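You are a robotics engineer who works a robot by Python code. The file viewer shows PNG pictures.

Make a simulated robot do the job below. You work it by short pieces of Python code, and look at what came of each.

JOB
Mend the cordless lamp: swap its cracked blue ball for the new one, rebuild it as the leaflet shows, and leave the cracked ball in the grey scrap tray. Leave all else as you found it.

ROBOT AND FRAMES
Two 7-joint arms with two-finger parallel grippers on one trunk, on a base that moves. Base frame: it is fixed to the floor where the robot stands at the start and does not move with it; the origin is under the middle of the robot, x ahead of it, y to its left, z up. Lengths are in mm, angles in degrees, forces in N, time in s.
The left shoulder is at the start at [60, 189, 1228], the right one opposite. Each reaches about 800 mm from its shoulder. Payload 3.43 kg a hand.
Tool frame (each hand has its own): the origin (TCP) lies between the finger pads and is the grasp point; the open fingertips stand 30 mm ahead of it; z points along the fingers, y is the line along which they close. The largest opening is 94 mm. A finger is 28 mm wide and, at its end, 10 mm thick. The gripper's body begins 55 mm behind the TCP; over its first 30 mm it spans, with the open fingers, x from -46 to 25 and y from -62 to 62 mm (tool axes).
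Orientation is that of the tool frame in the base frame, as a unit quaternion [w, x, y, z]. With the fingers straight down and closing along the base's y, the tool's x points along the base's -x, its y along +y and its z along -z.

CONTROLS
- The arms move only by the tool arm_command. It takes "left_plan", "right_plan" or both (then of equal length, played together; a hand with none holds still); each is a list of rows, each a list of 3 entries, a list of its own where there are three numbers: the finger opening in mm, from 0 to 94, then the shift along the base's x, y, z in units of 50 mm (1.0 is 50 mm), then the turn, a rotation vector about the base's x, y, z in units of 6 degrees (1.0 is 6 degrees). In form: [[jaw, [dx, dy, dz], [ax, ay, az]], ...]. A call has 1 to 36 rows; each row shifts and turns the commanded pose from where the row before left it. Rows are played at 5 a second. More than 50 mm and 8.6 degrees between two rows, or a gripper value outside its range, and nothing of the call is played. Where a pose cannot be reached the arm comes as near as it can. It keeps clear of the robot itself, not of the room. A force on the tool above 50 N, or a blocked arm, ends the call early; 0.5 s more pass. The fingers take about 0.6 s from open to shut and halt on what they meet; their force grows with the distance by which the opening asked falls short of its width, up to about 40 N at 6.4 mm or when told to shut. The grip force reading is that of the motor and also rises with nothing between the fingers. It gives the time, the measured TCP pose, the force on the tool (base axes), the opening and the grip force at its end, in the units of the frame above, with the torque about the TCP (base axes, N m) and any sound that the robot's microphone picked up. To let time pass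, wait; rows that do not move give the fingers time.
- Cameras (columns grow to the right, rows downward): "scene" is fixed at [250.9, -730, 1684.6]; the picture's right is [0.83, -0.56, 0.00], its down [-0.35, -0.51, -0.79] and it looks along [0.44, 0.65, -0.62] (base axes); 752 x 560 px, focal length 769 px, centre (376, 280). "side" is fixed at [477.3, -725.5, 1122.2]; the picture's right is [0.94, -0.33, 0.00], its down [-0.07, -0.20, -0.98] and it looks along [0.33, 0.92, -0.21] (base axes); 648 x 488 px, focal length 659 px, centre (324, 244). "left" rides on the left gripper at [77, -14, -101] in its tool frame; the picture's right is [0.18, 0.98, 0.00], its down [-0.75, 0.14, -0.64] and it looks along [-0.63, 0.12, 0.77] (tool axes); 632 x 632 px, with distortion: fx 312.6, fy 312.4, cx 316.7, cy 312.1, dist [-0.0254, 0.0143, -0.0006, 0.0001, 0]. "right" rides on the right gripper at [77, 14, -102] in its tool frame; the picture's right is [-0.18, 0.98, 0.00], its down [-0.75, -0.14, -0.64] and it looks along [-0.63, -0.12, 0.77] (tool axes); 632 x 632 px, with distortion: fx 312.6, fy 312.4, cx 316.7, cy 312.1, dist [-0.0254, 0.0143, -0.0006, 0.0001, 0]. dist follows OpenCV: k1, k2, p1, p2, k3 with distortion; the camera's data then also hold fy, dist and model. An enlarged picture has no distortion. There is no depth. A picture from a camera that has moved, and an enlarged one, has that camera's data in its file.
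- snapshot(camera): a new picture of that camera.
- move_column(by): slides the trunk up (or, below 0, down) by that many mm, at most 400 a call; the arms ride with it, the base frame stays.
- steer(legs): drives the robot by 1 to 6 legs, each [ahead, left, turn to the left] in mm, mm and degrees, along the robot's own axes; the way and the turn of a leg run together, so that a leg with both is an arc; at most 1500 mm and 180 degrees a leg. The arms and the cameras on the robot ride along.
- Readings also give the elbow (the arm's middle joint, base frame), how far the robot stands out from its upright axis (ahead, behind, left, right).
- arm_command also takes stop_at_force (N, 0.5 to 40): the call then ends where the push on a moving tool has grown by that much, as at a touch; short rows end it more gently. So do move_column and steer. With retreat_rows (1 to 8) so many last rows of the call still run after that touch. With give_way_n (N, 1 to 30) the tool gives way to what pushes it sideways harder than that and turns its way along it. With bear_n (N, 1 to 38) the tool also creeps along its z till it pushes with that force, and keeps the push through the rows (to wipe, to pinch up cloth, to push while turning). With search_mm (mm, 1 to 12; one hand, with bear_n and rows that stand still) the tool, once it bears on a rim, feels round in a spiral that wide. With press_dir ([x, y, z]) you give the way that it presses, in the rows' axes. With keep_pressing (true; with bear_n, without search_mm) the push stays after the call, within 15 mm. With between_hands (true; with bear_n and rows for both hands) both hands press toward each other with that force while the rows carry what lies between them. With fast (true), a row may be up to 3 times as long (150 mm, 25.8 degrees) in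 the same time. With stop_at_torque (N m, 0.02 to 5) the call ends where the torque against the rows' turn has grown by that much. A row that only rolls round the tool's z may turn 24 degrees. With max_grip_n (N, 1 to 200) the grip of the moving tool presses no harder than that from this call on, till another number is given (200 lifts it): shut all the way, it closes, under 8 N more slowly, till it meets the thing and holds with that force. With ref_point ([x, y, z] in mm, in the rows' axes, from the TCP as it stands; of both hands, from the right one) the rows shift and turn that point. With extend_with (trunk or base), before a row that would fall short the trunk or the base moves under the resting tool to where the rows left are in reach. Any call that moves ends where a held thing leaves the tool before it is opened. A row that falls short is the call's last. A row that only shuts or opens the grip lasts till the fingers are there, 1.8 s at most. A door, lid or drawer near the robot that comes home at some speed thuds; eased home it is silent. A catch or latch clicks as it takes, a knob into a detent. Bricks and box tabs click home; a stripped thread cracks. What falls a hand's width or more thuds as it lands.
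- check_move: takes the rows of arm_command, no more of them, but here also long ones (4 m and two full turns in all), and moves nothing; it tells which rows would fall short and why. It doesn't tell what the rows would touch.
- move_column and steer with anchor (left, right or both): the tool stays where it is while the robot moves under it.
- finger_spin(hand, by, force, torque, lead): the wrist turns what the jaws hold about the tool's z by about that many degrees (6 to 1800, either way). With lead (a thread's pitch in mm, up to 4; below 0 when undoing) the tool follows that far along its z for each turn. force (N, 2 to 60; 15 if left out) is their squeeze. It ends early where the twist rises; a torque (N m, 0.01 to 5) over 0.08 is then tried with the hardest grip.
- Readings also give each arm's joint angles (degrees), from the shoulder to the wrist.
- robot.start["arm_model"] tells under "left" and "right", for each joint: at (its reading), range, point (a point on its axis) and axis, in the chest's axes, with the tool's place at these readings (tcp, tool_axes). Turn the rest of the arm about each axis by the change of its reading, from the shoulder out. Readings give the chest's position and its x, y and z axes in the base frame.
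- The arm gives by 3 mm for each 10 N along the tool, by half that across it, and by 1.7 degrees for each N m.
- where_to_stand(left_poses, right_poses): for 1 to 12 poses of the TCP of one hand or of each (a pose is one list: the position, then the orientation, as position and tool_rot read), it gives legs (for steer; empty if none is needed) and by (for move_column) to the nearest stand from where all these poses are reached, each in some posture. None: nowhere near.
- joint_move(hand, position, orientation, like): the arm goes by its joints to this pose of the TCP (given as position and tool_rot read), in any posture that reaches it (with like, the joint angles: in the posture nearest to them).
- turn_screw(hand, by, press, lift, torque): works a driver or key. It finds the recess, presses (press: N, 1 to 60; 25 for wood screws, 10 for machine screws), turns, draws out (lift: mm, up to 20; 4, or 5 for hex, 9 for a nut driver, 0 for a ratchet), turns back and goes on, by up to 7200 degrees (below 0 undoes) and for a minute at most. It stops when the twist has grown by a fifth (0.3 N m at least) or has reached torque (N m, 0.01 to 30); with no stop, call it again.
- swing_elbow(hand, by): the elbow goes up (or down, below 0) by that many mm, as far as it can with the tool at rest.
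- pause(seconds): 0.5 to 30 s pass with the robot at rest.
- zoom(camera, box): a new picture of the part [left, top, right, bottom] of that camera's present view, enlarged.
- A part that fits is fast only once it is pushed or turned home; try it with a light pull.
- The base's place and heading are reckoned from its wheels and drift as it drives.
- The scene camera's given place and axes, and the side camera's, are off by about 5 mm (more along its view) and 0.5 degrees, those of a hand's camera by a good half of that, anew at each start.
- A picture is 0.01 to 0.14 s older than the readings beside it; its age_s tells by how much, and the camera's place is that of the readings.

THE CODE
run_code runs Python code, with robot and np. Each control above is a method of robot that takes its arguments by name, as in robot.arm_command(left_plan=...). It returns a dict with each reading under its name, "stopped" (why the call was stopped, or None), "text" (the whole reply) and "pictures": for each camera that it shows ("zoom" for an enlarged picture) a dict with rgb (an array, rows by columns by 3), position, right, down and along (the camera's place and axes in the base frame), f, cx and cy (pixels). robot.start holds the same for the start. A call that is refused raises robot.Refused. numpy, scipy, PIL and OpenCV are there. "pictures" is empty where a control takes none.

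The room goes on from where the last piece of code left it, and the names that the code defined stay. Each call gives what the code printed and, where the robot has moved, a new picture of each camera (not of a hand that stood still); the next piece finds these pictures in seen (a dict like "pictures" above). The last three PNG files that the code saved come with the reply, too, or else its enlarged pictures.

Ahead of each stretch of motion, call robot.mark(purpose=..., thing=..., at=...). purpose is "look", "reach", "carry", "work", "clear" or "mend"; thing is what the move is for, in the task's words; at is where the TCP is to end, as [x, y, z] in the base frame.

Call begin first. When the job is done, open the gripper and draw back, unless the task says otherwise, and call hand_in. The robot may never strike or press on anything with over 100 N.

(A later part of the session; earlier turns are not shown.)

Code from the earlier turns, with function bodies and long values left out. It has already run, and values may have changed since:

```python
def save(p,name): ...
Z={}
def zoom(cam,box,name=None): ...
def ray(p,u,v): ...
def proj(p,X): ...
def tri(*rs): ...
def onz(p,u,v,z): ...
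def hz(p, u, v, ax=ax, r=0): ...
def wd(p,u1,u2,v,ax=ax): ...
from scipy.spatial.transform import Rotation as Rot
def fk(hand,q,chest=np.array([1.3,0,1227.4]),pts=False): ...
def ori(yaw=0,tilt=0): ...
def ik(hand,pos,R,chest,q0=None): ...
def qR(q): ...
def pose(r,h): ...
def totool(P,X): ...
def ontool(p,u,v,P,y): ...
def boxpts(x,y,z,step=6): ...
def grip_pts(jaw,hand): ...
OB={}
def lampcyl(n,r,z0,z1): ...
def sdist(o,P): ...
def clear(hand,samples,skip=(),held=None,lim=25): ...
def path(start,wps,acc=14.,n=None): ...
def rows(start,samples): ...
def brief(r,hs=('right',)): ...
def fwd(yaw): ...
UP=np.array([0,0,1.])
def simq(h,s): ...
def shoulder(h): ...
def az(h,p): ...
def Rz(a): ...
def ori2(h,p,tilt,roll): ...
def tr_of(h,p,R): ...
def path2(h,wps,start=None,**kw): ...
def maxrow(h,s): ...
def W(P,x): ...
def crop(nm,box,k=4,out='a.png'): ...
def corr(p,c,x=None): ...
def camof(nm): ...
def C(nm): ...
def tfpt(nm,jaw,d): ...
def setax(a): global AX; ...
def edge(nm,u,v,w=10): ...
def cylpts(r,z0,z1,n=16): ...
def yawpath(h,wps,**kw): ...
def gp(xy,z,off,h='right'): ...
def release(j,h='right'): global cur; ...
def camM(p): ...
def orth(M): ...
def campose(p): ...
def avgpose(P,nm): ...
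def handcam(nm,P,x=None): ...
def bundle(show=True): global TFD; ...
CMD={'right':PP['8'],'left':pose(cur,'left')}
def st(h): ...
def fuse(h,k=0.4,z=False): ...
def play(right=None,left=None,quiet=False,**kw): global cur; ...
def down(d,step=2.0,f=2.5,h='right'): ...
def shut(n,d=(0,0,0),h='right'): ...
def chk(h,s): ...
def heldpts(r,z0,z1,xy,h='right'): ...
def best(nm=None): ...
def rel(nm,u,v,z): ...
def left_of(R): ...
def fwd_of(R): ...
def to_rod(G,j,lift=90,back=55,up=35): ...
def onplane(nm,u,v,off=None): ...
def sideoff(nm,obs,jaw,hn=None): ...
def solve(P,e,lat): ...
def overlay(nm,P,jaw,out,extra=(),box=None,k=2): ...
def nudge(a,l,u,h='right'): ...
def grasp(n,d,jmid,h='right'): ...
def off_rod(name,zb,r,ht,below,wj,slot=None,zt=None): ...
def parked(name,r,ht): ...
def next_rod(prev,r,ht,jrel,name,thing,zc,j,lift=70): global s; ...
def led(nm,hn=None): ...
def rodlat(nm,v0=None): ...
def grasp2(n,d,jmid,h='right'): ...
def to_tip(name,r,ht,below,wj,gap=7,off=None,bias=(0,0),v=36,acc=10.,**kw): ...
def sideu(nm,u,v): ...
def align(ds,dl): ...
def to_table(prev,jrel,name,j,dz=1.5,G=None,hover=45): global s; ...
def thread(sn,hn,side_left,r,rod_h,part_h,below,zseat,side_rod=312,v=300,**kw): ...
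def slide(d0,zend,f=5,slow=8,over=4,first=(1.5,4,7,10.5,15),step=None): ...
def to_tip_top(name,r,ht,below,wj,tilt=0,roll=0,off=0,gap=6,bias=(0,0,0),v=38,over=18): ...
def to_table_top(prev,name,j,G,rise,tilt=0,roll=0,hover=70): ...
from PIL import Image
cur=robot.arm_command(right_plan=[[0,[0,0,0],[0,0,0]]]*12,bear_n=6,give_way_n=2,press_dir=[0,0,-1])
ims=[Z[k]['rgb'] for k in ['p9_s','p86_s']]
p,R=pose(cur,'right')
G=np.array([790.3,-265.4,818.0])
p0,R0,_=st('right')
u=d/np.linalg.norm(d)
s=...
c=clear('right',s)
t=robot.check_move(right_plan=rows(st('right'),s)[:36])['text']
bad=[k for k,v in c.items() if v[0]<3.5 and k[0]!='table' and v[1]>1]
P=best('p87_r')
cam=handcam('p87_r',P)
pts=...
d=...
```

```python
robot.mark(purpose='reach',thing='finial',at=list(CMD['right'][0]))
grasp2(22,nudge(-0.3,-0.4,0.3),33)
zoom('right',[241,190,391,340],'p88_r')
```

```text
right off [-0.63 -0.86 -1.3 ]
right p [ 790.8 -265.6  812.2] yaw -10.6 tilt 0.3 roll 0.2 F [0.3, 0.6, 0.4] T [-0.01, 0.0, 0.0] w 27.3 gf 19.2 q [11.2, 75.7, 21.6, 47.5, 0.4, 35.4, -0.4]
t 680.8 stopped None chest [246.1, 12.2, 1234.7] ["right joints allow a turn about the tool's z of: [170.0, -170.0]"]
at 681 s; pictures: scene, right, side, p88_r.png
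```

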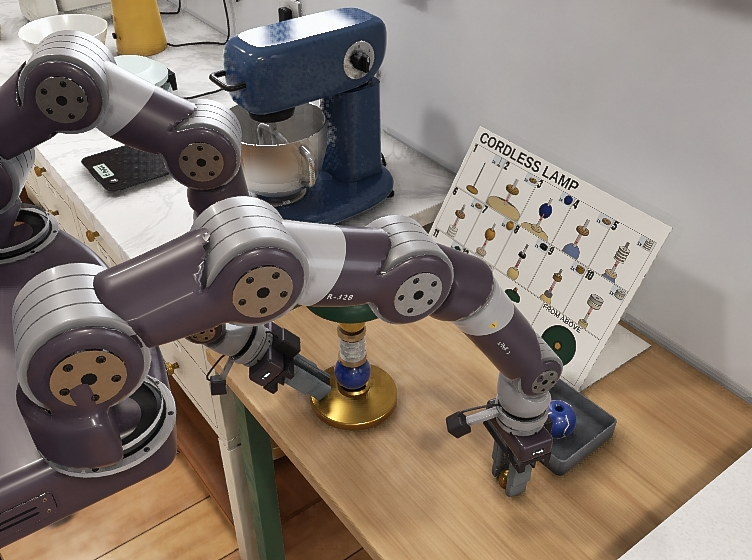

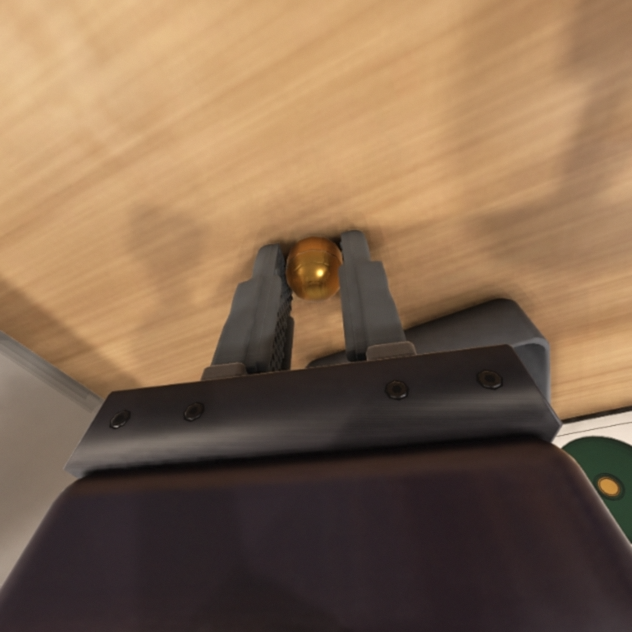

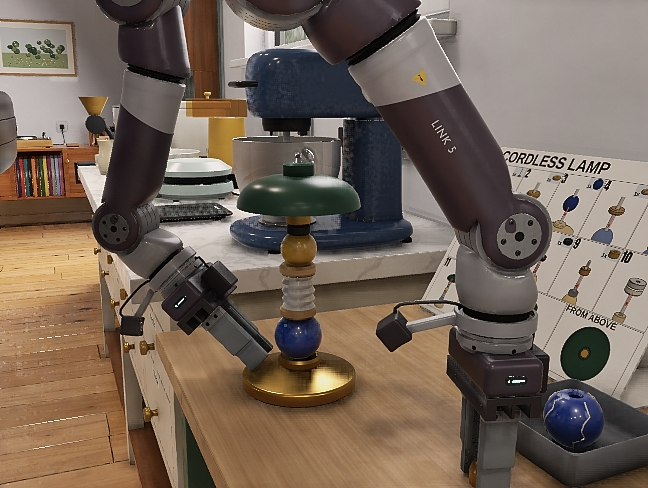

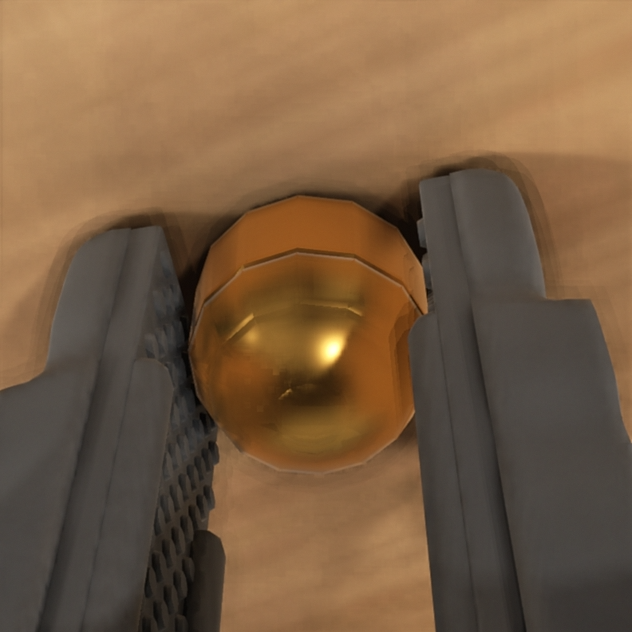

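```python
belowF=0.5*(CMD['right'][0][2]+pose(cur,'right')[0][2])-780.0; print(belowF)
ok=to_tip_top('finial',13.7,23.5,belowF,27,tilt=0,roll=0,off=0,gap=6,over=16)
if ok:
    zoom('side',[255,110,345,178],'p89_s'); zoom('right',[241,160,391,310],'p89_r'); zoom('scene',[310,215,390,275],'p89_c')
```

```text
32.59000000000003
[ 695.95   -0.66 1100.09] {('table', 'h'): (3.2, 0), ('table', 'f'): (5.8, 0), ('rod', 'h'): (10.4, 18), ('rod', 'f'): (12.2, 18), ('hub', 'h'): (15.9, 18), ('hub', 'f'): (18.6, 18)}
every row is in reach 19 (np.float64(36.1), np.float64(4.2))
!! far from commanded [ 31.95 -85.65   0.  ]
right off [  53.25 -142.74  -26.99]
right p [ 749.2 -143.4 1073.1] yaw 4.0 tilt 0.6 roll -0.2 F [0.0, 0.0, -0.1] T [-0.01, 0.0, 0.01] w 0.0 gf 1.7 q [-3.8, 27.3, 26.2, 80.9, -0.4, 45.0, 0.5]
t 683.8 stopped stopped in row 13 (right hand): the held thing left the tool; the commanded pose is now the measured one chest [246.3, 11.8, 1234.8] ["right joints allow a turn about the tool's z of: [170.0, -170.0]", 'heard: thud', 'stopped in row 13 (right hand): the held thing left the tool; the commanded pose is now the measured one']
at 684 s; pictures: scene, right, side, p89_s.png, p89_r.png, p89_c.png
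```

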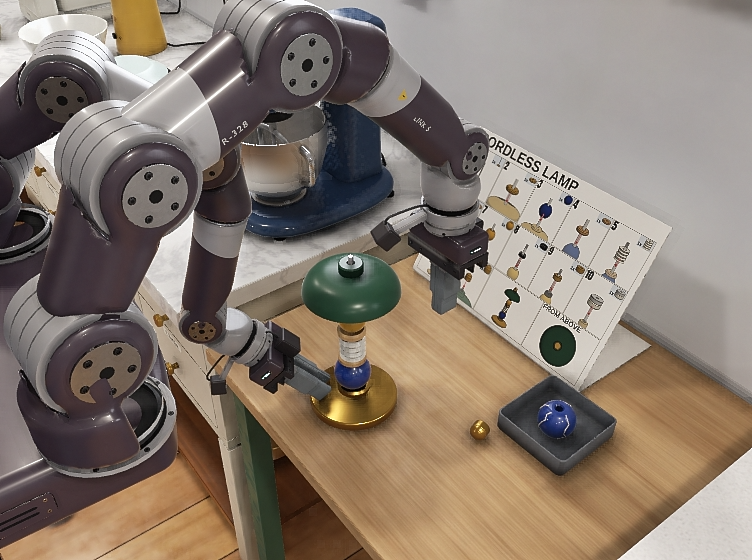

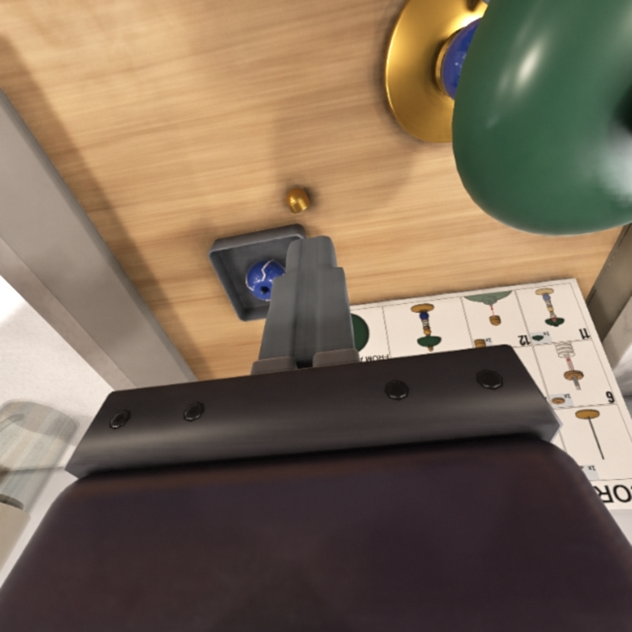

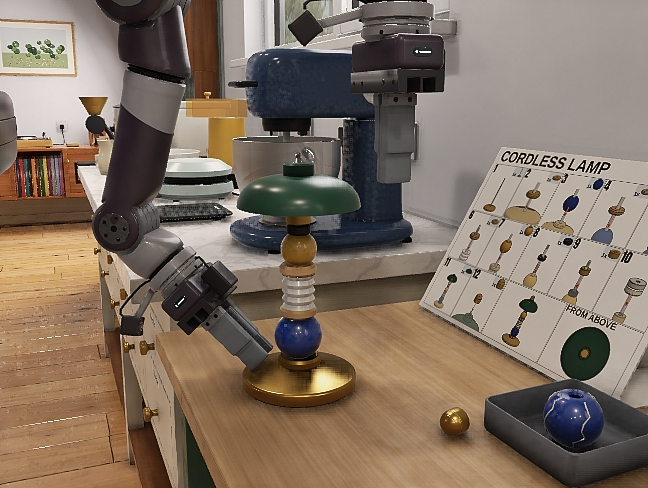

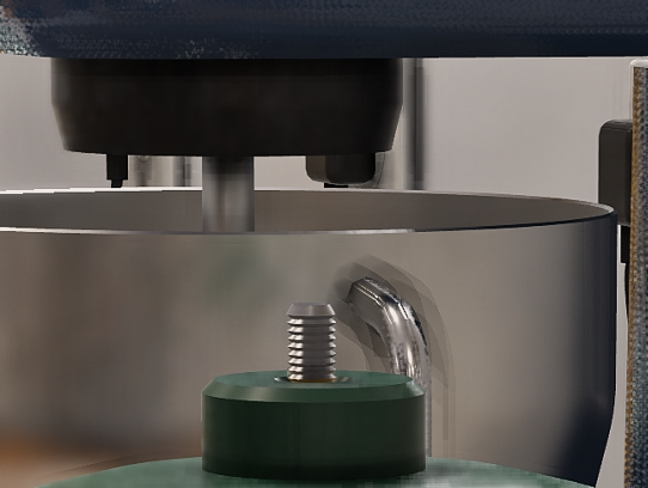

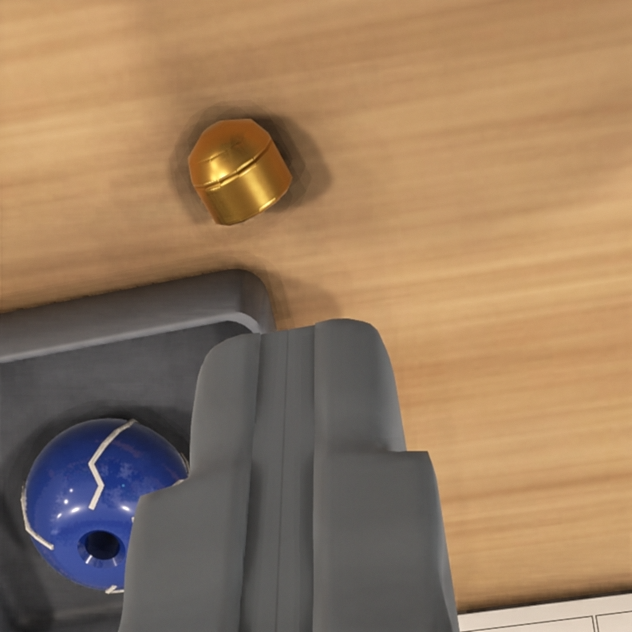

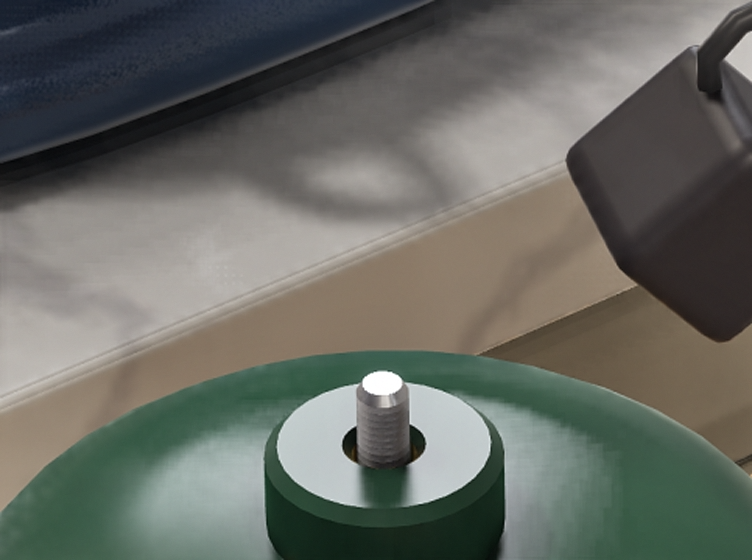

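```python
CMD['right']=pose(cur,'right')
zoom('side',[425,398,485,443],'f_s'); zoom('scene',[455,411,505,449],'f_c'); zoom('right',[268,170,328,230],'f_r')
print(robot.start['arm_model']['right'])
```

```text
{'at': [-8.54, -4.52, 35.49, 120.79, -0.01, 28.21, 8.55], 'range': [[-129.0, 129.0], [-18.0, 155.0], [-26.0, 95.0], [2.0, 147.0], [-164.0, 164.0], [-115.0, 55.0], [-172.0, 172.0]], 'point': [[58.5, -188.8, -99.5], [58.4, -188.8, 0.5], [45.8, -190.7, 158.7], [155.8, -174.1, 277.2], [226.6, -163.5, 217.4], [312.9, -150.6, 55.5], [313.0, -150.6, -14.5]], 'axis': [[0.0013, 0.0, -1.0], [-0.1485, 0.9889, -0.0002], [-0.1485, 0.9889, -0.0002], [-0.1485, 0.9889, -0.0002], [0.4691, 0.0703, -0.8804], [-0.1487, 0.9889, -0.0003], [0.0018, -0.0001, -1.0]], 'slides': [False, False, False, False, False, False, False], 'tcp': [313.2, -150.6, -149.5], 'tool_axes': [[-1.0, -0.0001, -0.0018], [-0.0001, 1.0, -0.0001], [0.0018, -0.0001, -1.0]]}
at 684 s; pictures: f_s.png, f_c.png, f_r.png
```

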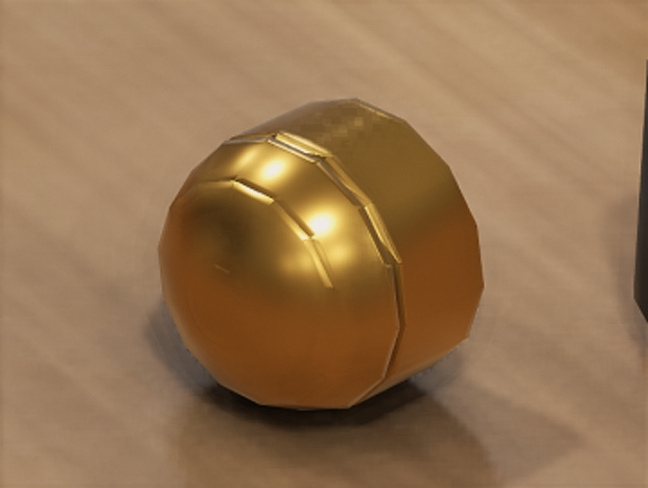

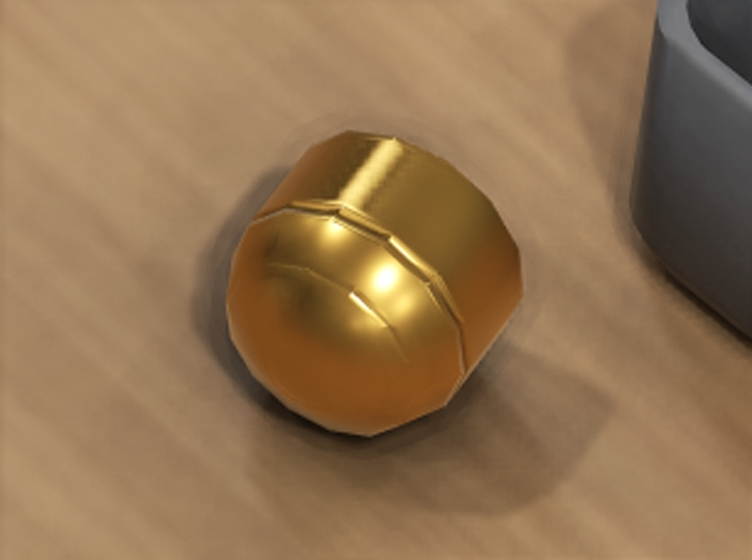

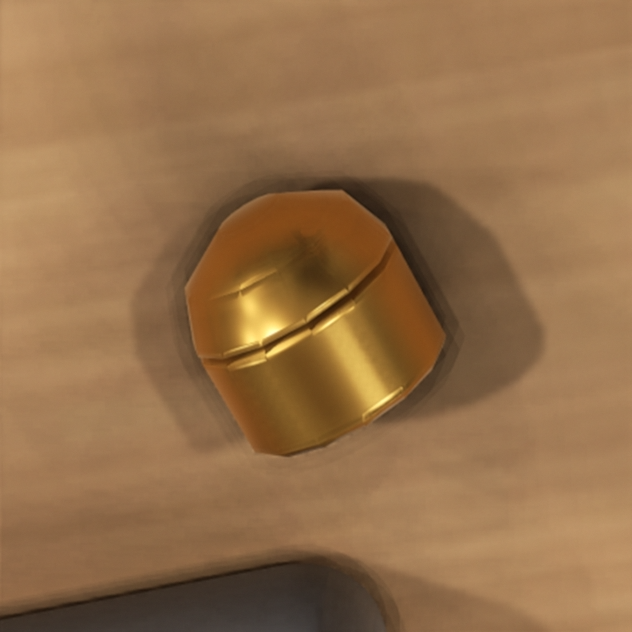

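```python
P=best('f_r'); cam=handcam('f_r',P)
pts={'Lsh':(202,360),'Lb':(253,452),'Rsh':(393,243),'Rb':(444,333),'apex':(255,203)}
W={k:onz(cam,*v,793.3) for k,v in pts.items()}
for k,v in W.items(): print(k,v)
a=(W['Lb']-W['Lsh'])+(W['Rb']-W['Rsh']); print('heading',np.degrees(np.arctan2(a[1],a[0])), np.linalg.norm(a)/2, np.linalg.norm(W['Lb']-W['Rb']))
a2=W['Rb']-W['Lb']+W['Rsh']-W['Lsh']; print('heading2',np.degrees(np.arctan2(a2[1],a2[0]))-90)
print('mid',np.mean([W[k] for k in ('Lsh','Lb','Rsh','Rb')],0))
print('side mid',onz(C('f_s'),321,254,793.3),'scene mid',onz(C('f_c'),376,282,793.3))
zoom('right',[200,170,340,310],'f_r2'); zoom('scene',[450,365,630,500],'f_c2')
```

```text
Lsh [ 813.31 -186.8   793.3 ]
Lb [ 825.11 -182.62  793.3 ]
Rsh [ 802.18 -162.48  793.3 ]
Rb [ 813.26 -157.92  793.3 ]
apex [ 795.92 -177.61  793.3 ]
heading 20.914467963374946 12.248595568045063 27.401050405622517
heading2 25.1124873566325
mid [ 813.46 -172.45  793.3 ]
side mid [ 809.83 -177.37  793.3 ] scene mid [ 810.53 -175.59  793.3 ]
at 684 s; pictures: f_r2.png, f_c2.png
```

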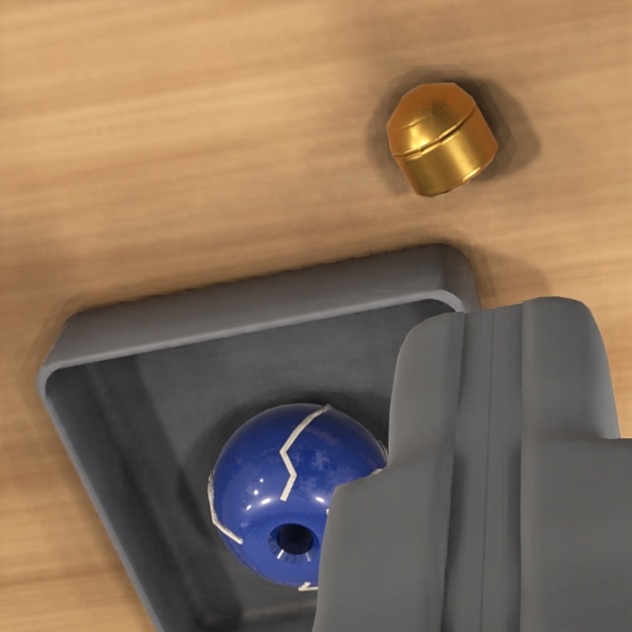

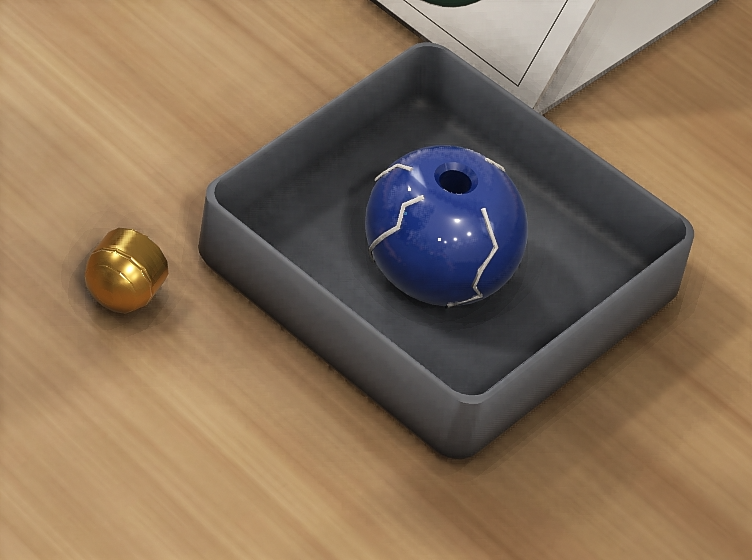

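```python
cam=handcam('f_r2',best('f_r2'))
for u,v,z in [(75,313,780),(250,277,780),(430,243,780),(50,368,810),(250,326,810),(440,290,810),(470,305,810)]: print(onz(cam,u,v,z))
AM=robot.start['arm_model']['right']
def fk(q,chest=None):
    Rr=np.eye(3);t=np.zeros(3)
    for a,pt,q0,qq in zip(AM['axis'],AM['point'],AM['at'],q):
        a=np.array(a);pt=np.array(pt);M=Rot.from_rotvec(a/np.linalg.norm(a)*np.radians(qq-q0)).as_matrix()
        t=t+Rr@(pt-M@pt);Rr=Rr@M
    p=Rr@np.array(AM['tcp'])+t; R=Rr@np.array(AM['tool_axes']).T
    A=np.array(cur['chest axes']).T; c=np.array(cur['chest position'])
    return A@p+c,A@R
print(fk(cur['right_joint angles']),pose(cur,'right'))
from scipy.optimize import least_squares
def ik(p,R,q0,w=0.02):
    lo,hi=np.array(AM['range']).T; q0=np.clip(q0,lo+1.1,hi-1.1)
    def f(q):
        pp,RR=fk(q); return np.r_[pp-p,np.degrees(Rot.from_matrix(RR@R.T).as_rotvec())*3,(q-q0)*w]
    r=least_squares(f,q0,bounds=(lo+1,hi-1)); return r.x,np.linalg.norm(r.fun[:6])
qn=np.array([11.2,75.6,21.6,47.6,0.4,35.5,-0.4])
for xy in [(790,-265),(740,-230),(700,-230),(650,-230),(620,-230)]:
    for tl in (0,-20,-30,-35,-40):
        p=np.r_[xy,813.]; q,e=ik(p,ori2('right',p,tl,0),qn); print(xy,tl,q.round(0),round(e,1))
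```

```text
[ 856.15 -294.86  780.  ]
[ 850.37 -238.36  780.  ]
[ 845.59 -182.49  780.  ]
[ 858.24 -295.49  810.  ]
[ 851.38 -233.98  810.  ]
[ 846.3  -178.13  810.  ]
[ 851.8  -170.36  810.  ]
(array([ 746.06, -143.75, 1073.45]), array([[-1.  , -0.07,  0.01],
       [-0.07,  1.  , -0.  ],
       [-0.01, -0.  , -1.  ]])) (array([ 749.2, -143.4, 1073.1]), array([[-1.  , -0.07,  0.01],
       [-0.07,  1.  , -0.  ],
       [-0.01, -0.  , -1.  ]]))
(790, -265) 0 [11. 76. 21. 47. -0. 35.  0.] 0.0
(790, -265) -20 [ 11.  97. -12.  53.  -0.  54.   0.] 25.5
(790, -265) -30 [ 11.  96. -12.  56.  -0.  54.   0.] 52.6
(790, -265) -35 [ 11.  96. -12.  57.  -0.  54.   0.] 66.2
(790, -265) -40 [ 11.  95. -12.  59.  -0.  54.   0.] 79.8
(740, -230) 0 [ 8. 65. 31. 61. -0. 23.  0.] 0.0
(740, -230) -20 [  8.  94. -12.  62.  -0.  54.   0.] 2.7
(740, -230) -30 [  8.  94. -12.  65.  -0.  54.   0.] 30.1
(740, -230) -35 [  8.  94. -12.  66.  -0.  54.   0.] 43.8
(740, -230) -40 [  8.  93. -12.  67.  -0.  54.   0.] 57.6
(700, -230) 0 [ 8. 59. 37. 69. -0. 16.  0.] 0.0
(700, -230) -20 [ 8. 74. 23. 54. -0. 49.  0.] 0.0
(700, -230) -30 [  8.  93. -12.  71.  -0.  54.   0.] 14.4
(700, -230) -35 [  8.  93. -12.  72.  -0.  54.   0.] 28.2
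(700, -230) -40 [  8.  92. -12.  73.  -0.  54.   0.] 42.0
(650, -230) 0 [ 9. 53. 42. 78. -0.  7.  0.] 0.0
(650, -230) -20 [ 9. 65. 31. 65. -0. 39.  0.] 0.0
(650, -230) -30 [ 9. 76. 20. 60. -0. 54.  0.] 0.0
(650, -230) -35 [  9.  92. -12.  79.  -0.  54.   0.] 9.0
(650, -230) -40 [  9.  92. -12.  79.  -0.  54.   0.] 22.8
(620, -230) 0 [10. 50. 46. 83. -2.  2.  1.] 0.0
(620, -230) -20 [10. 61. 35. 71. -0. 33.  0.] 0.0
(620, -230) -30 [10. 69. 29. 63. -0. 49.  0.] 0.0
(620, -230) -35 [10. 80. 11. 70. -0. 54.  0.] 0.0
(620, -230) -40 [ 10.  92. -12.  83.  -0.  54.   0.] 11.4
at 684 s; pictures: none, as the robot has not moved
```

```python
OB['trayN']=('box',845,858,-300,-165,780,812); OB['trayL']=('box',846,975,-180,-160,780,812)
FM=np.array([813.4,-173.0]); FH=23.0; TT=50.
OB['finial']=('cyl',FM[0]-2,FM[1]-1,13.5,780,807)
Gf=np.r_[FM,812.5]-fwd(FH)*17.0; Rf=ori(FH,TT)
p0,R0,j0=st('right')
Hh=Gf+UP*32-fwd(FH)*12
s=path((p0,R0,j0),[dict(p=np.array([765,-190,960.]),R=ori(FH,15),j=30,r=60,v=34),dict(p=Hh+UP*20-fwd(FH)*6,R=Rf,j=42,r=18,v=30),dict(p=Gf+UP*8-fwd(FH)*2,v=14)])
print(clear('right',s),len(s),maxrow('right',s))
print(robot.check_move(right_plan=rows(st('right'),s))['text'])
q=np.array(cur['right_joint angles'])
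for p,R,j in s: q,e=ik(p,R,q); print(p.round(0),q.round(0),round(e,1))
print(clear('right',[(Gf,Rf,42)]))
```

```text
{('finial', 'f'): (7.4, 14), ('trayN', 'f'): (7.5, 14), ('table', 'f'): (10.0, 14), ('trayL', 'f'): (14.4, 14), ('table', 'b'): (24.5, 14)} 15 (np.float64(31.4), np.float64(6.1))
every row is in reach
[ 750. -146. 1066.] [-3. 28. 27. 80. -0. 43. -1.] 0.0
[ 753. -154. 1047.] [-2. 29. 29. 81.  1. 38. -6.] 0.0
[ 757. -166. 1019.] [  0.  30.  32.  82.   4.  30. -16.] 0.0
[ 761. -177.  990.] [  3.  31.  36.  81.  11.  22. -30.] 0.0
[ 765. -185.  963.] [  5.  29.  47.  74.  26.  16. -50.] 0.0
[ 768. -189.  940.] [  7.  24.  67.  58.  44.  15. -70.] 0.0
[ 771. -189.  924.] [  8.  20.  85.  41.  58.  16. -84.] 0.0
[ 774. -188.  909.] [   9.   21.   94.   31.   75.   17. -102.] 0.0
[ 776. -188.  894.] [  11.   26.   94.   30.  101.   20. -128.] 0.0
[ 779. -187.  880.] [  12.   31.   94.   28.  116.   26. -144.] 0.0
[ 780. -187.  870.] [  12.   36.   94.   25.  121.   30. -150.] 0.0
[ 784. -185.  855.] [  12.   42.   93.   21.  124.   32. -153.] 0.0
[ 789. -183.  841.] [  12.   47.   90.   18.  125.   32. -153.] 0.0
[ 793. -181.  828.] [  12.   52.   87.   16.  125.   32. -153.] 0.0
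[ 796. -180.  820.] [  11.   55.   85.   15.  126.   32. -154.] 0.0
{('table', 'f'): (2.0, 0), ('trayN', 'f'): (5.7, 0), ('finial', 'f'): (7.4, 0), ('trayL', 'f'): (12.4, 0), ('table', 'b'): (16.5, 0)}
at 684 s; pictures: scene, side
```

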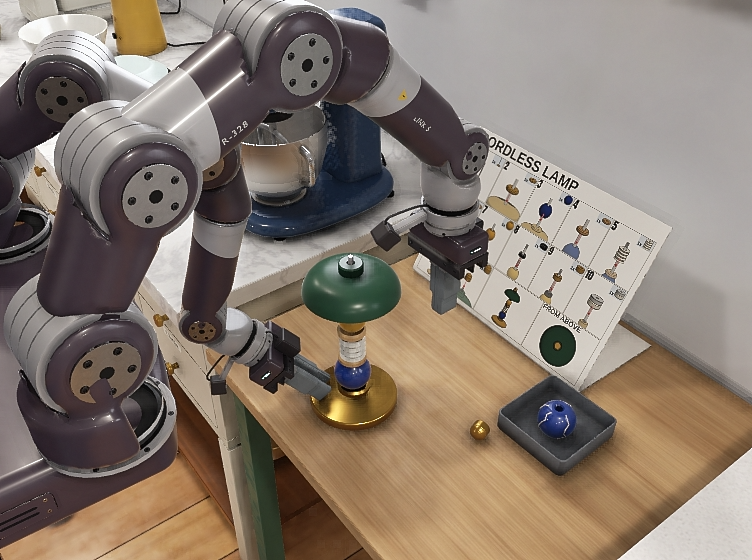

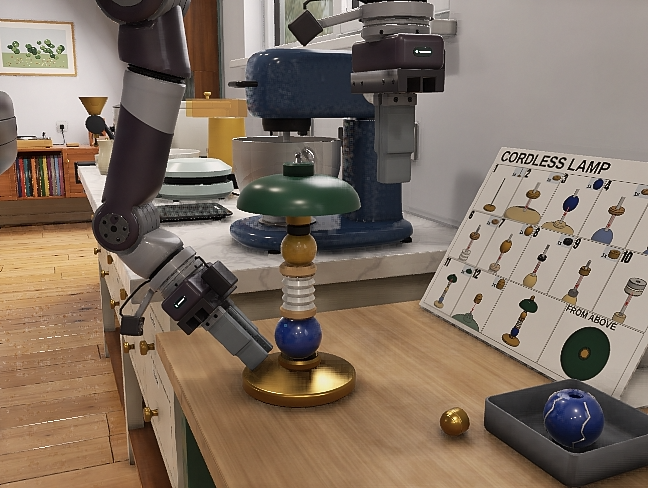

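```python
s=path((p0,R0,j0),[dict(p=np.array([768,-190,960.]),R=ori(FH,15),j=30,r=60,v=32),dict(p=Hh+UP*24-fwd(FH)*6,R=Rf,j=42,r=18,v=24),dict(p=Gf+UP*8-fwd(FH)*2,v=14)])
t=robot.check_move(right_plan=rows(st('right'),s))['text']; print(t,len(s),clear('right',s))
if t.startswith('every row'):
    robot.mark(purpose='mend',thing='finial',at=list(Gf)); play(right=s)
    zoom('right',[231,170,401,340],'g_r'); zoom('side',[395,365,505,448],'g_s')
```

```text
every row is in reach 17 {('finial', 'f'): (7.4, 16), ('trayN', 'f'): (7.5, 16), ('table', 'f'): (10.0, 16), ('trayL', 'f'): (14.4, 16), ('table', 'b'): (24.5, 16)}
right off [-0.81  1.72  0.5 ]
right p [ 795.1 -178.7  821. ] yaw 22.8 tilt 50.2 roll 0.1 F [0.2, 0.5, 0.5] T [0.02, 0.04, -0.01] w 41.1 gf 0.1 q [11.5, 47.7, 84.5, 25.3, 128.6, 33.4, -156.9]
t 687.4 stopped None chest [246.9, 12.2, 1215.8] ["right joints allow a turn about the tool's z of: [350.0, -20.0]"]
at 687 s; pictures: scene, right, side, g_r.png, g_s.png
```

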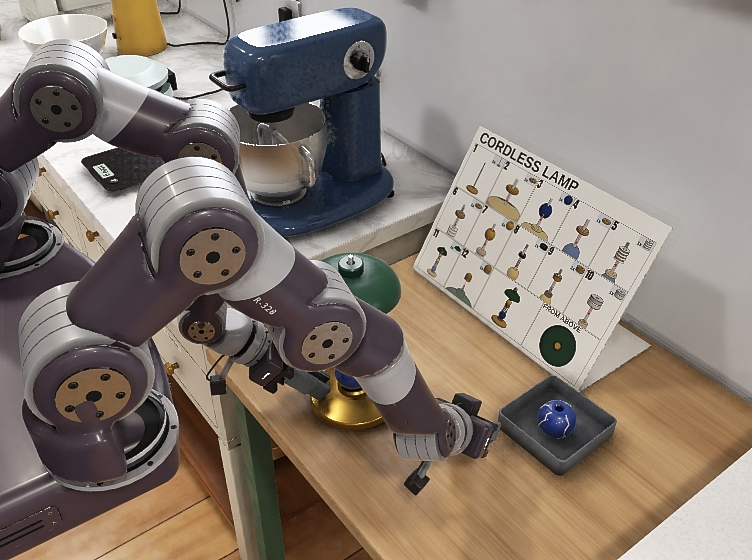

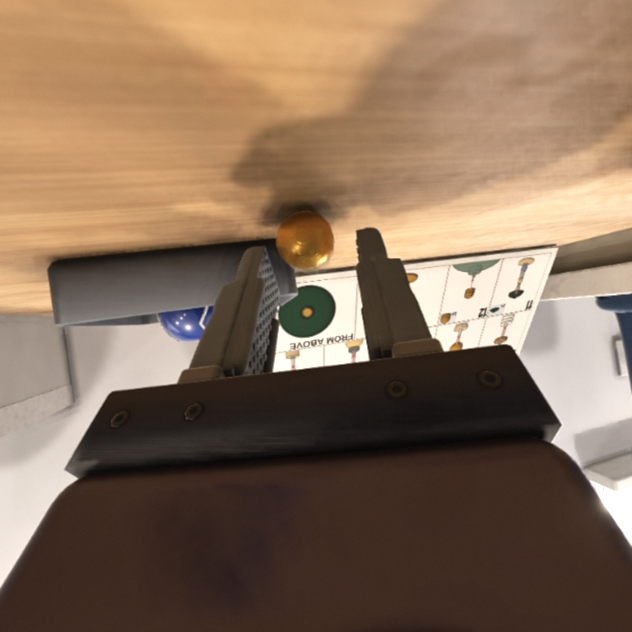

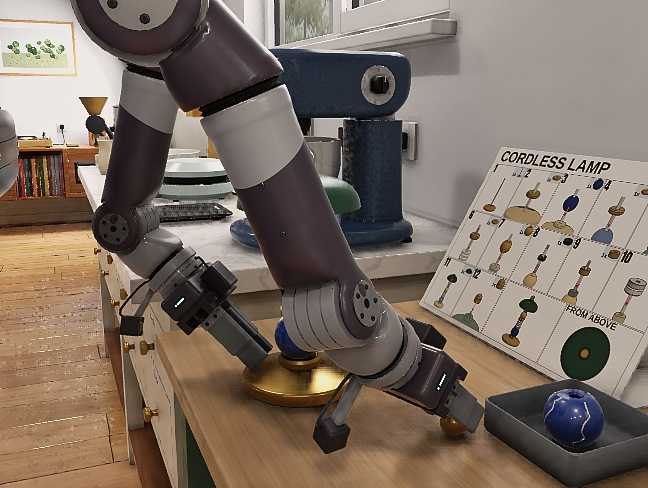

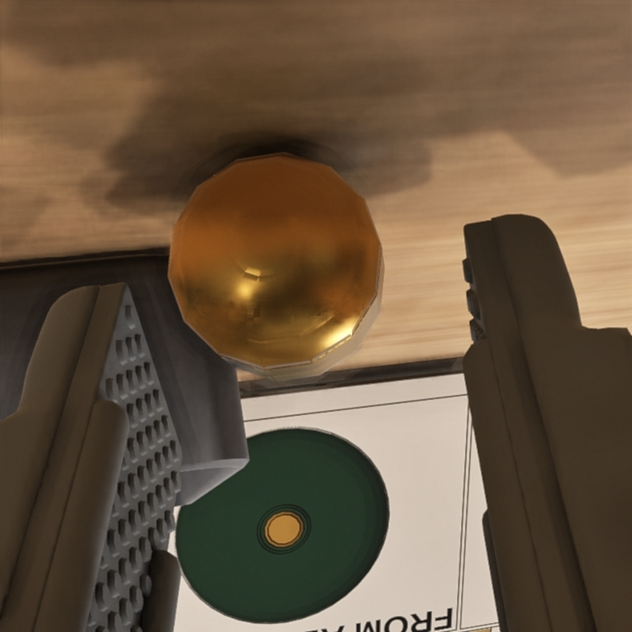

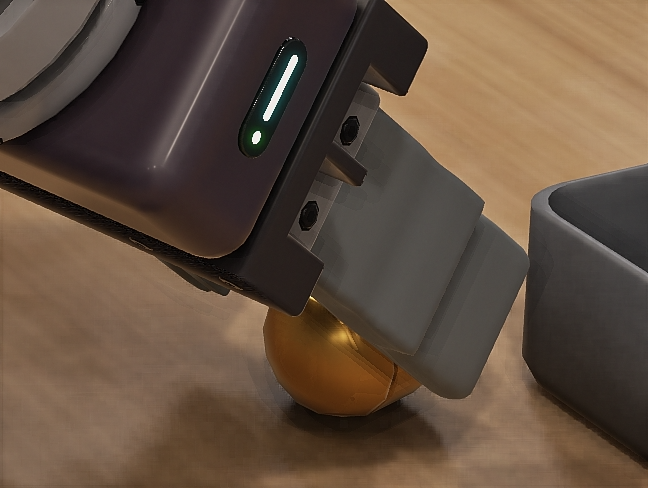

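```python
brief(cur,('left',))
P=best('g_r'); cam=handcam('g_r',P)
o,d=ray(cam,274,261.5); f=fwd(FH); l=np.cross(UP,f)
ring=np.r_[FM,793.3]-f*7.5
tt=((ring-o)@f)/(d@f); X=o+d*tt; print('ring',X,'lat',(X-P[0])@l,'depth',P[0][2]-X[2],'dist',tt,'r',107.5*tt/cam['f'])
from PIL import ImageDraw
def overlay(nm,cam,c,h):
    im=Image.fromarray(Z[nm]['rgb'].astype(np.uint8)); D=ImageDraw.Draw(im); f=fwd(h); l=np.cross(UP,f)
    for a,r,col in ((6.0,13.3,'cyan'),(-7.5,13.4,'red'),(-16.8,4,'yellow')):
        pts=[tuple(proj(cam,c+f*a+r*(np.cos(t)*l+np.sin(t)*UP))) for t in np.linspace(0,2*np.pi,49)]
        for q in pts: D.ellipse([q[0]-1,q[1]-1,q[0]+1,q[1]+1],fill=col)
    return np.array(im)
c=X+f*7.5
Image.fromarray(np.hstack([overlay('g_r',cam,X+fwd(h)*7.5,h)[120:420,130:430] for h in (19,23,27)]).astype(np.uint8)).resize((1500,500)).save('cmp.png')
Image.fromarray(overlay('g_s',C('g_s'),np.r_[FM,793.3],FH)).save('a.png')
Image.fromarray(overlay('f_r',handcam('f_r',campose(Z['f_r'])),np.r_[FM,793.3],FH)).save('b.png')
print(P[0],Gf)
```

```text
left p [637.   31.8 829.6] yaw -28.1 tilt 45.6 roll 0.1 F [-1.7, 0.3, 13.6] T [-0.12, -0.04, -0.02] w 16.0 gf 0.0 q [-27.7, 48.4, 57.5, 88.6, -0.6, -60.1, -0.4]
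t 687.4 stopped None chest [246.9, 12.2, 1215.8] ["right joints allow a turn about the tool's z of: [350.0, -20.0]"]
ring [ 806.8  -176.65  791.89] lat -2.002950321569965 depth 29.145821194592145 dist 145.59654834694098 r 13.544157967545999
[ 794.94 -179.51  821.04] [ 797.75 -179.64  812.5 ]
at 687 s; pictures: cmp.png, a.png, b.png
```

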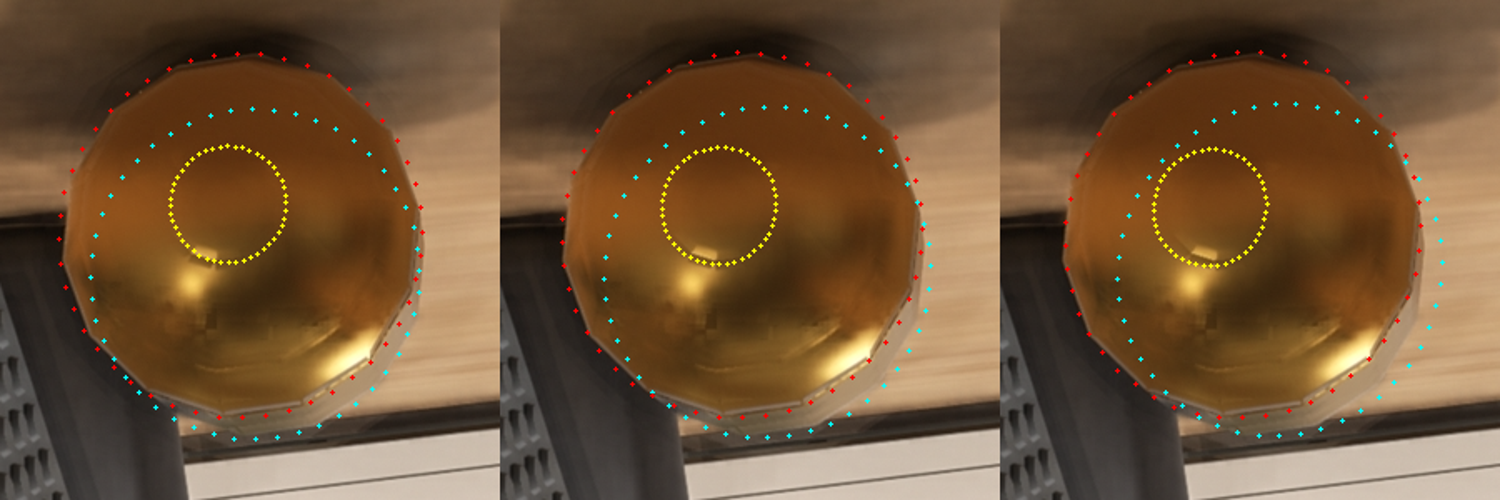

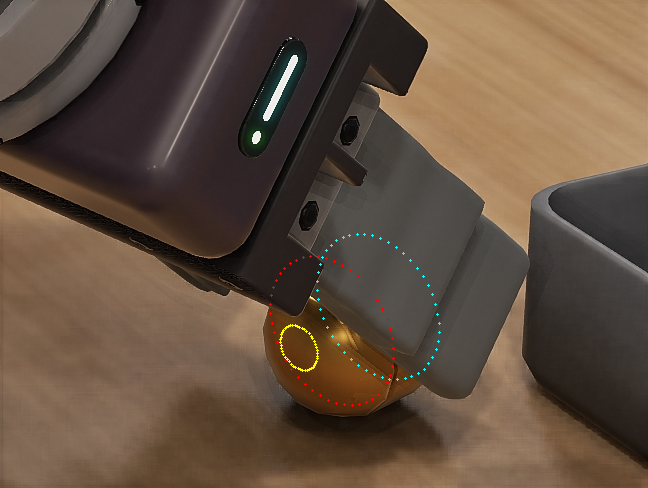

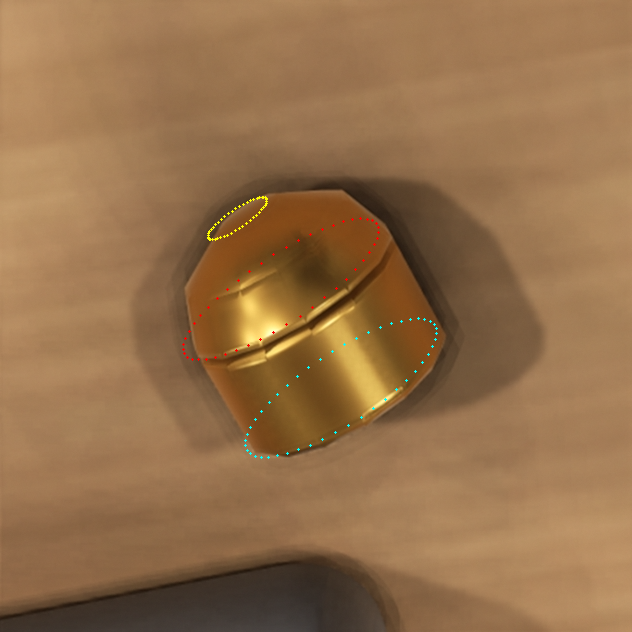

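```python
p,R,j=st('right'); dd=f*1.8-l*1.8-UP*9.3
robot.mark(purpose='mend',thing='finial',at=list(p+dd))
play(right=[(p+dd*k,R,j) for k in (0.35,0.7,0.9,1.0)],stop_at_force=3)
if not cur['stopped']:
    p,R,j=st('right')
    play(right=[(p,R,32),(p,R,22),(p,R,0.),(p,R,0.)],max_grip_n=200)
zoom('right',[231,170,401,340],'g_r2'); zoom('side',[395,365,505,448],'g_s2')
```

```text
right off [-1.95  0.49 -0.2 ]
right p [ 796.  -180.2  811.2] yaw 22.9 tilt 50.0 roll 0.2 F [0.4, 0.5, 0.1] T [-0.03, 0.01, -0.02] w 41.1 gf 0.0 q [11.7, 51.2, 82.6, 23.7, 128.3, 33.4, -156.8]
t 688.6 stopped None chest [246.7, 12.2, 1215.8] ["right joints allow a turn about the tool's z of: [350.0, -30.0]"]
right off [-0.47  0.29  0.88]
right p [ 796.7 -180.2  812.2] yaw 22.8 tilt 49.9 roll 0.3 F [0.0, -0.4, -0.6] T [0.03, -0.01, -0.01] w 26.0 gf 39.1 q [11.6, 51.0, 82.6, 23.9, 128.2, 33.3, -156.5]
t 690.0 stopped None chest [246.7, 12.2, 1215.8] ["right joints allow a turn about the tool's z of: [350.0, -30.0]"]
at 690 s; pictures: scene, right, side, g_r2.png, g_s2.png
```

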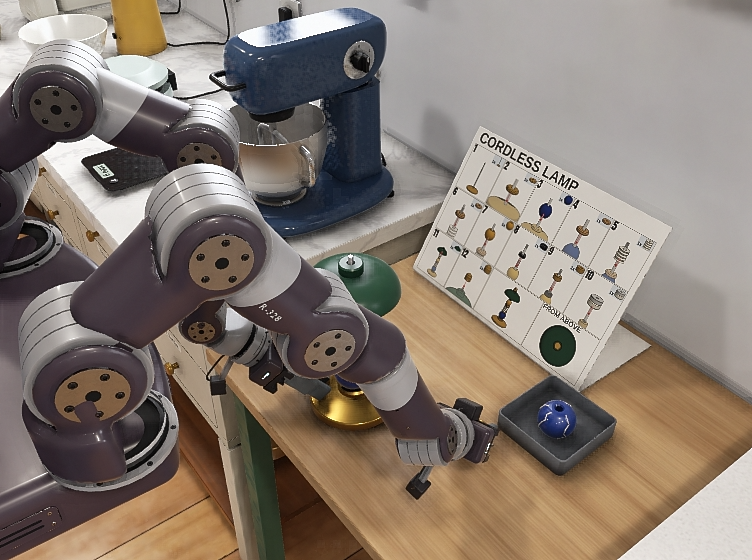

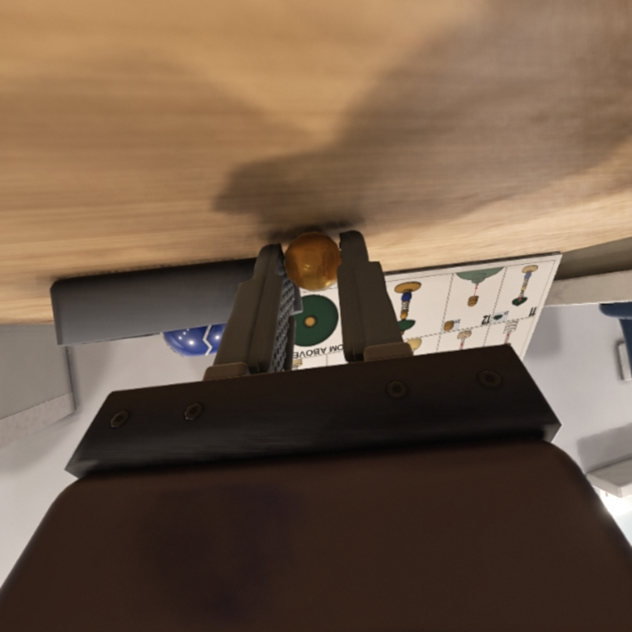

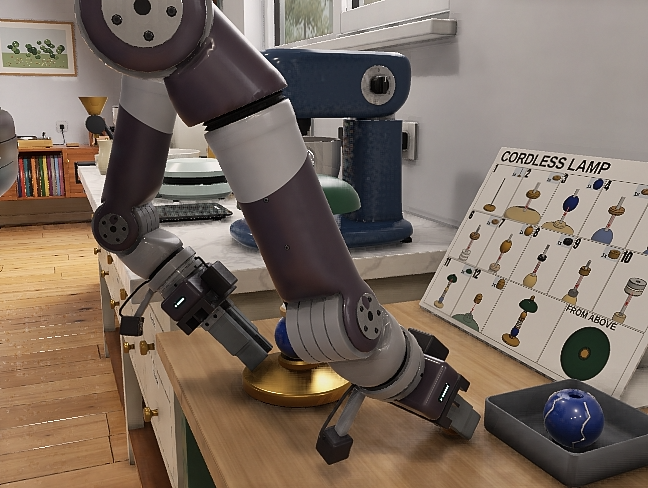

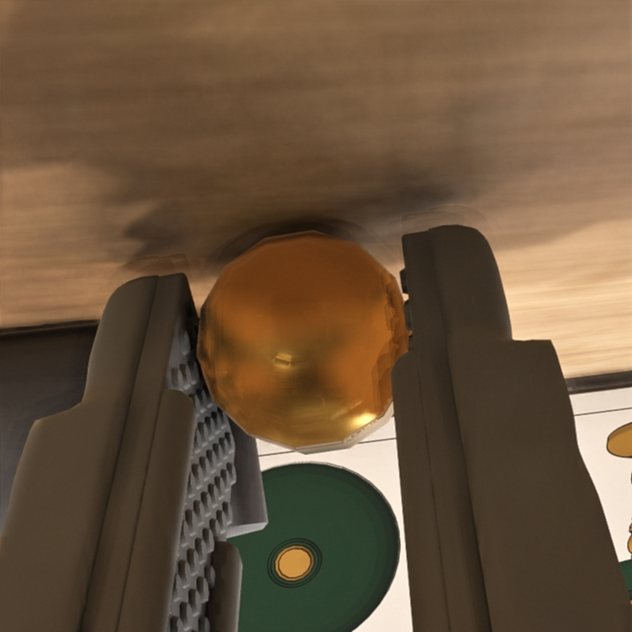

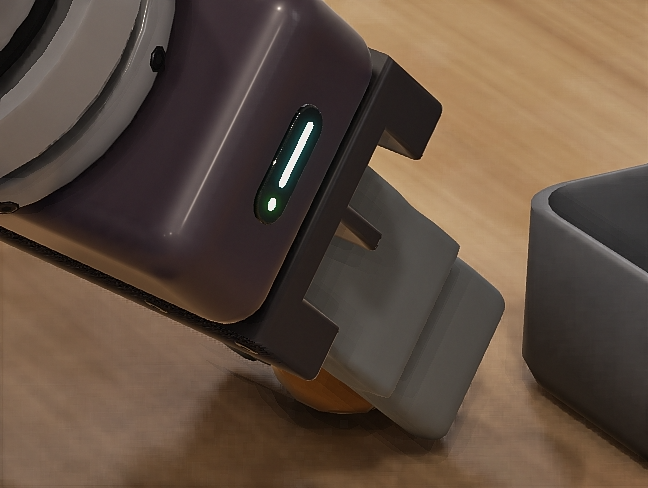

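```python
p0,R0,j0=st('right'); OB.pop('finial',None)
c0=np.r_[FM+np.array([0.3,-1.5]),793.0]
HF=np.array([c0+f*a+r*(np.cos(t)*l+np.sin(t)*UP) for a,r in ((6.5,13.3),(-7.5,13.4),(-16.8,4)) for t in np.linspace(0,2*np.pi,16,endpoint=False)])
HF=(HF-p0)@R0
Pp=np.array([695.,-235,822.]); Rp=ori2('right',Pp,-22,0)
def slerp(Ra,Rb,k): return Rot.from_rotvec(Rot.from_matrix(Rb@Ra.T).as_rotvec()*k).as_matrix()@Ra
s=path((p0,R0,j0),[dict(p=p0+UP*4,v=4),dict(p=p0+UP*36-f*8,r=16,v=16),dict(p=np.array([742,-208,850.]),R=ori(17,12),r=40,v=24),dict(p=Pp+UP*24,R=Rp,r=12,v=24),dict(p=Pp,v=9)],acc=9.)
print(clear('right',[(p,R,26) for p,R,j in s[2:]],held=HF),len(s),maxrow('right',s))
t=robot.check_move(right_plan=rows(st('right'),s))['text']; print(t)
q=np.array(cur['right_joint angles'])
for p,R,j in s: q,e=ik(p,R,q); print(p.round(0),q.round(0),round(e,1), round((HF@R.T+p)[:,2].min(),1))
```

```text
{('table', 'f'): (8.4, 23), ('table', 'h'): (8.6, 23), ('trayN', 'f'): (20.7, 0), ('trayL', 'f'): (24.0, 0)} 26 (np.float64(14.2), np.float64(4.3))
every row is in reach
[ 797. -180.  815.] [  11.   51.   83.   24.  128.   33. -156.] 0.0 783.0
[ 796. -181.  822.] [  12.   48.   84.   25.  128.   33. -156.] 0.0 790.0
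[ 792. -182.  836.] [  12.   44.   86.   28.  128.   33. -156.] 0.0 803.8
[ 788. -185.  847.] [  12.   39.   87.   31.  126.   31. -154.] 0.0 814.3
[ 784. -186.  848.] [  12.   37.   86.   34.  124.   28. -152.] 0.0 814.2
[ 779. -189.  848.] [  11.   36.   84.   38.  121.   25. -149.] 0.0 813.0
[ 773. -192.  848.] [  10.   35.   80.   43.  118.   21. -145.] 0.0 811.9
[ 768. -195.  849.] [  10.   35.   75.   48.  114.   17. -140.] 0.0 811.0
[ 763. -197.  849.] [   9.   37.   67.   55.  109.   14. -135.] 0.0 810.4
[ 757. -200.  849.] [   9.   40.   58.   63.  104.   11. -129.] 0.0 809.9
[ 752. -203.  850.] [   8.   45.   46.   72.   99.    9. -123.] 0.0 809.7
[ 747. -206.  850.] [   8.   53.   28.   84.   91.    7. -114.] 0.0 809.7
[ 741. -208.  850.] [  7.  65.   4.  98.  70.   5. -92.] 0.1 809.6
[ 736. -211.  849.] [  7.  70.  -4. 101.  29.   7. -49.] 0.1 809.5
[ 732. -214.  849.] [  7.  71.  -6. 100.  14.  12. -31.] 0.0 809.4
[ 727. -217.  849.] [  7.  72.  -7.  99.   7.  16. -22.] 0.0 809.4
[ 722. -219.  848.] [  7.  73.  -7.  97.   4.  21. -16.] 0.0 809.6
[ 717. -222.  848.] [  7.  74.  -8.  95.   2.  26. -12.] 0.0 809.9
[ 712. -225.  847.] [ 8. 75. -9. 93.  1. 31. -9.] 0.0 810.3
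[ 708. -228.  847.] [ 8. 76. -9. 90.  0. 35. -6.] 0.0 810.9
[ 703. -230.  847.] [  8.  78. -10.  88.   0.  40.  -4.] 0.0 811.6
[ 699. -233.  846.] [  9.  79. -10.  86.   0.  44.  -2.] 0.0 812.4
[ 696. -234.  846.] [  9.  80. -10.  84.  -0.  47.  -1.] 0.0 812.2
[ 695. -235.  837.] [  9.  82. -10.  82.  -0.  48.   0.] 0.0 803.7
[ 695. -235.  827.] [  9.  84. -10.  81.  -0.  48.   0.] 0.0 794.5
[ 695. -235.  822.] [  9.  85. -10.  80.  -0.  48.   0.] 0.0 789.1
at 690 s; pictures: scene, side
```

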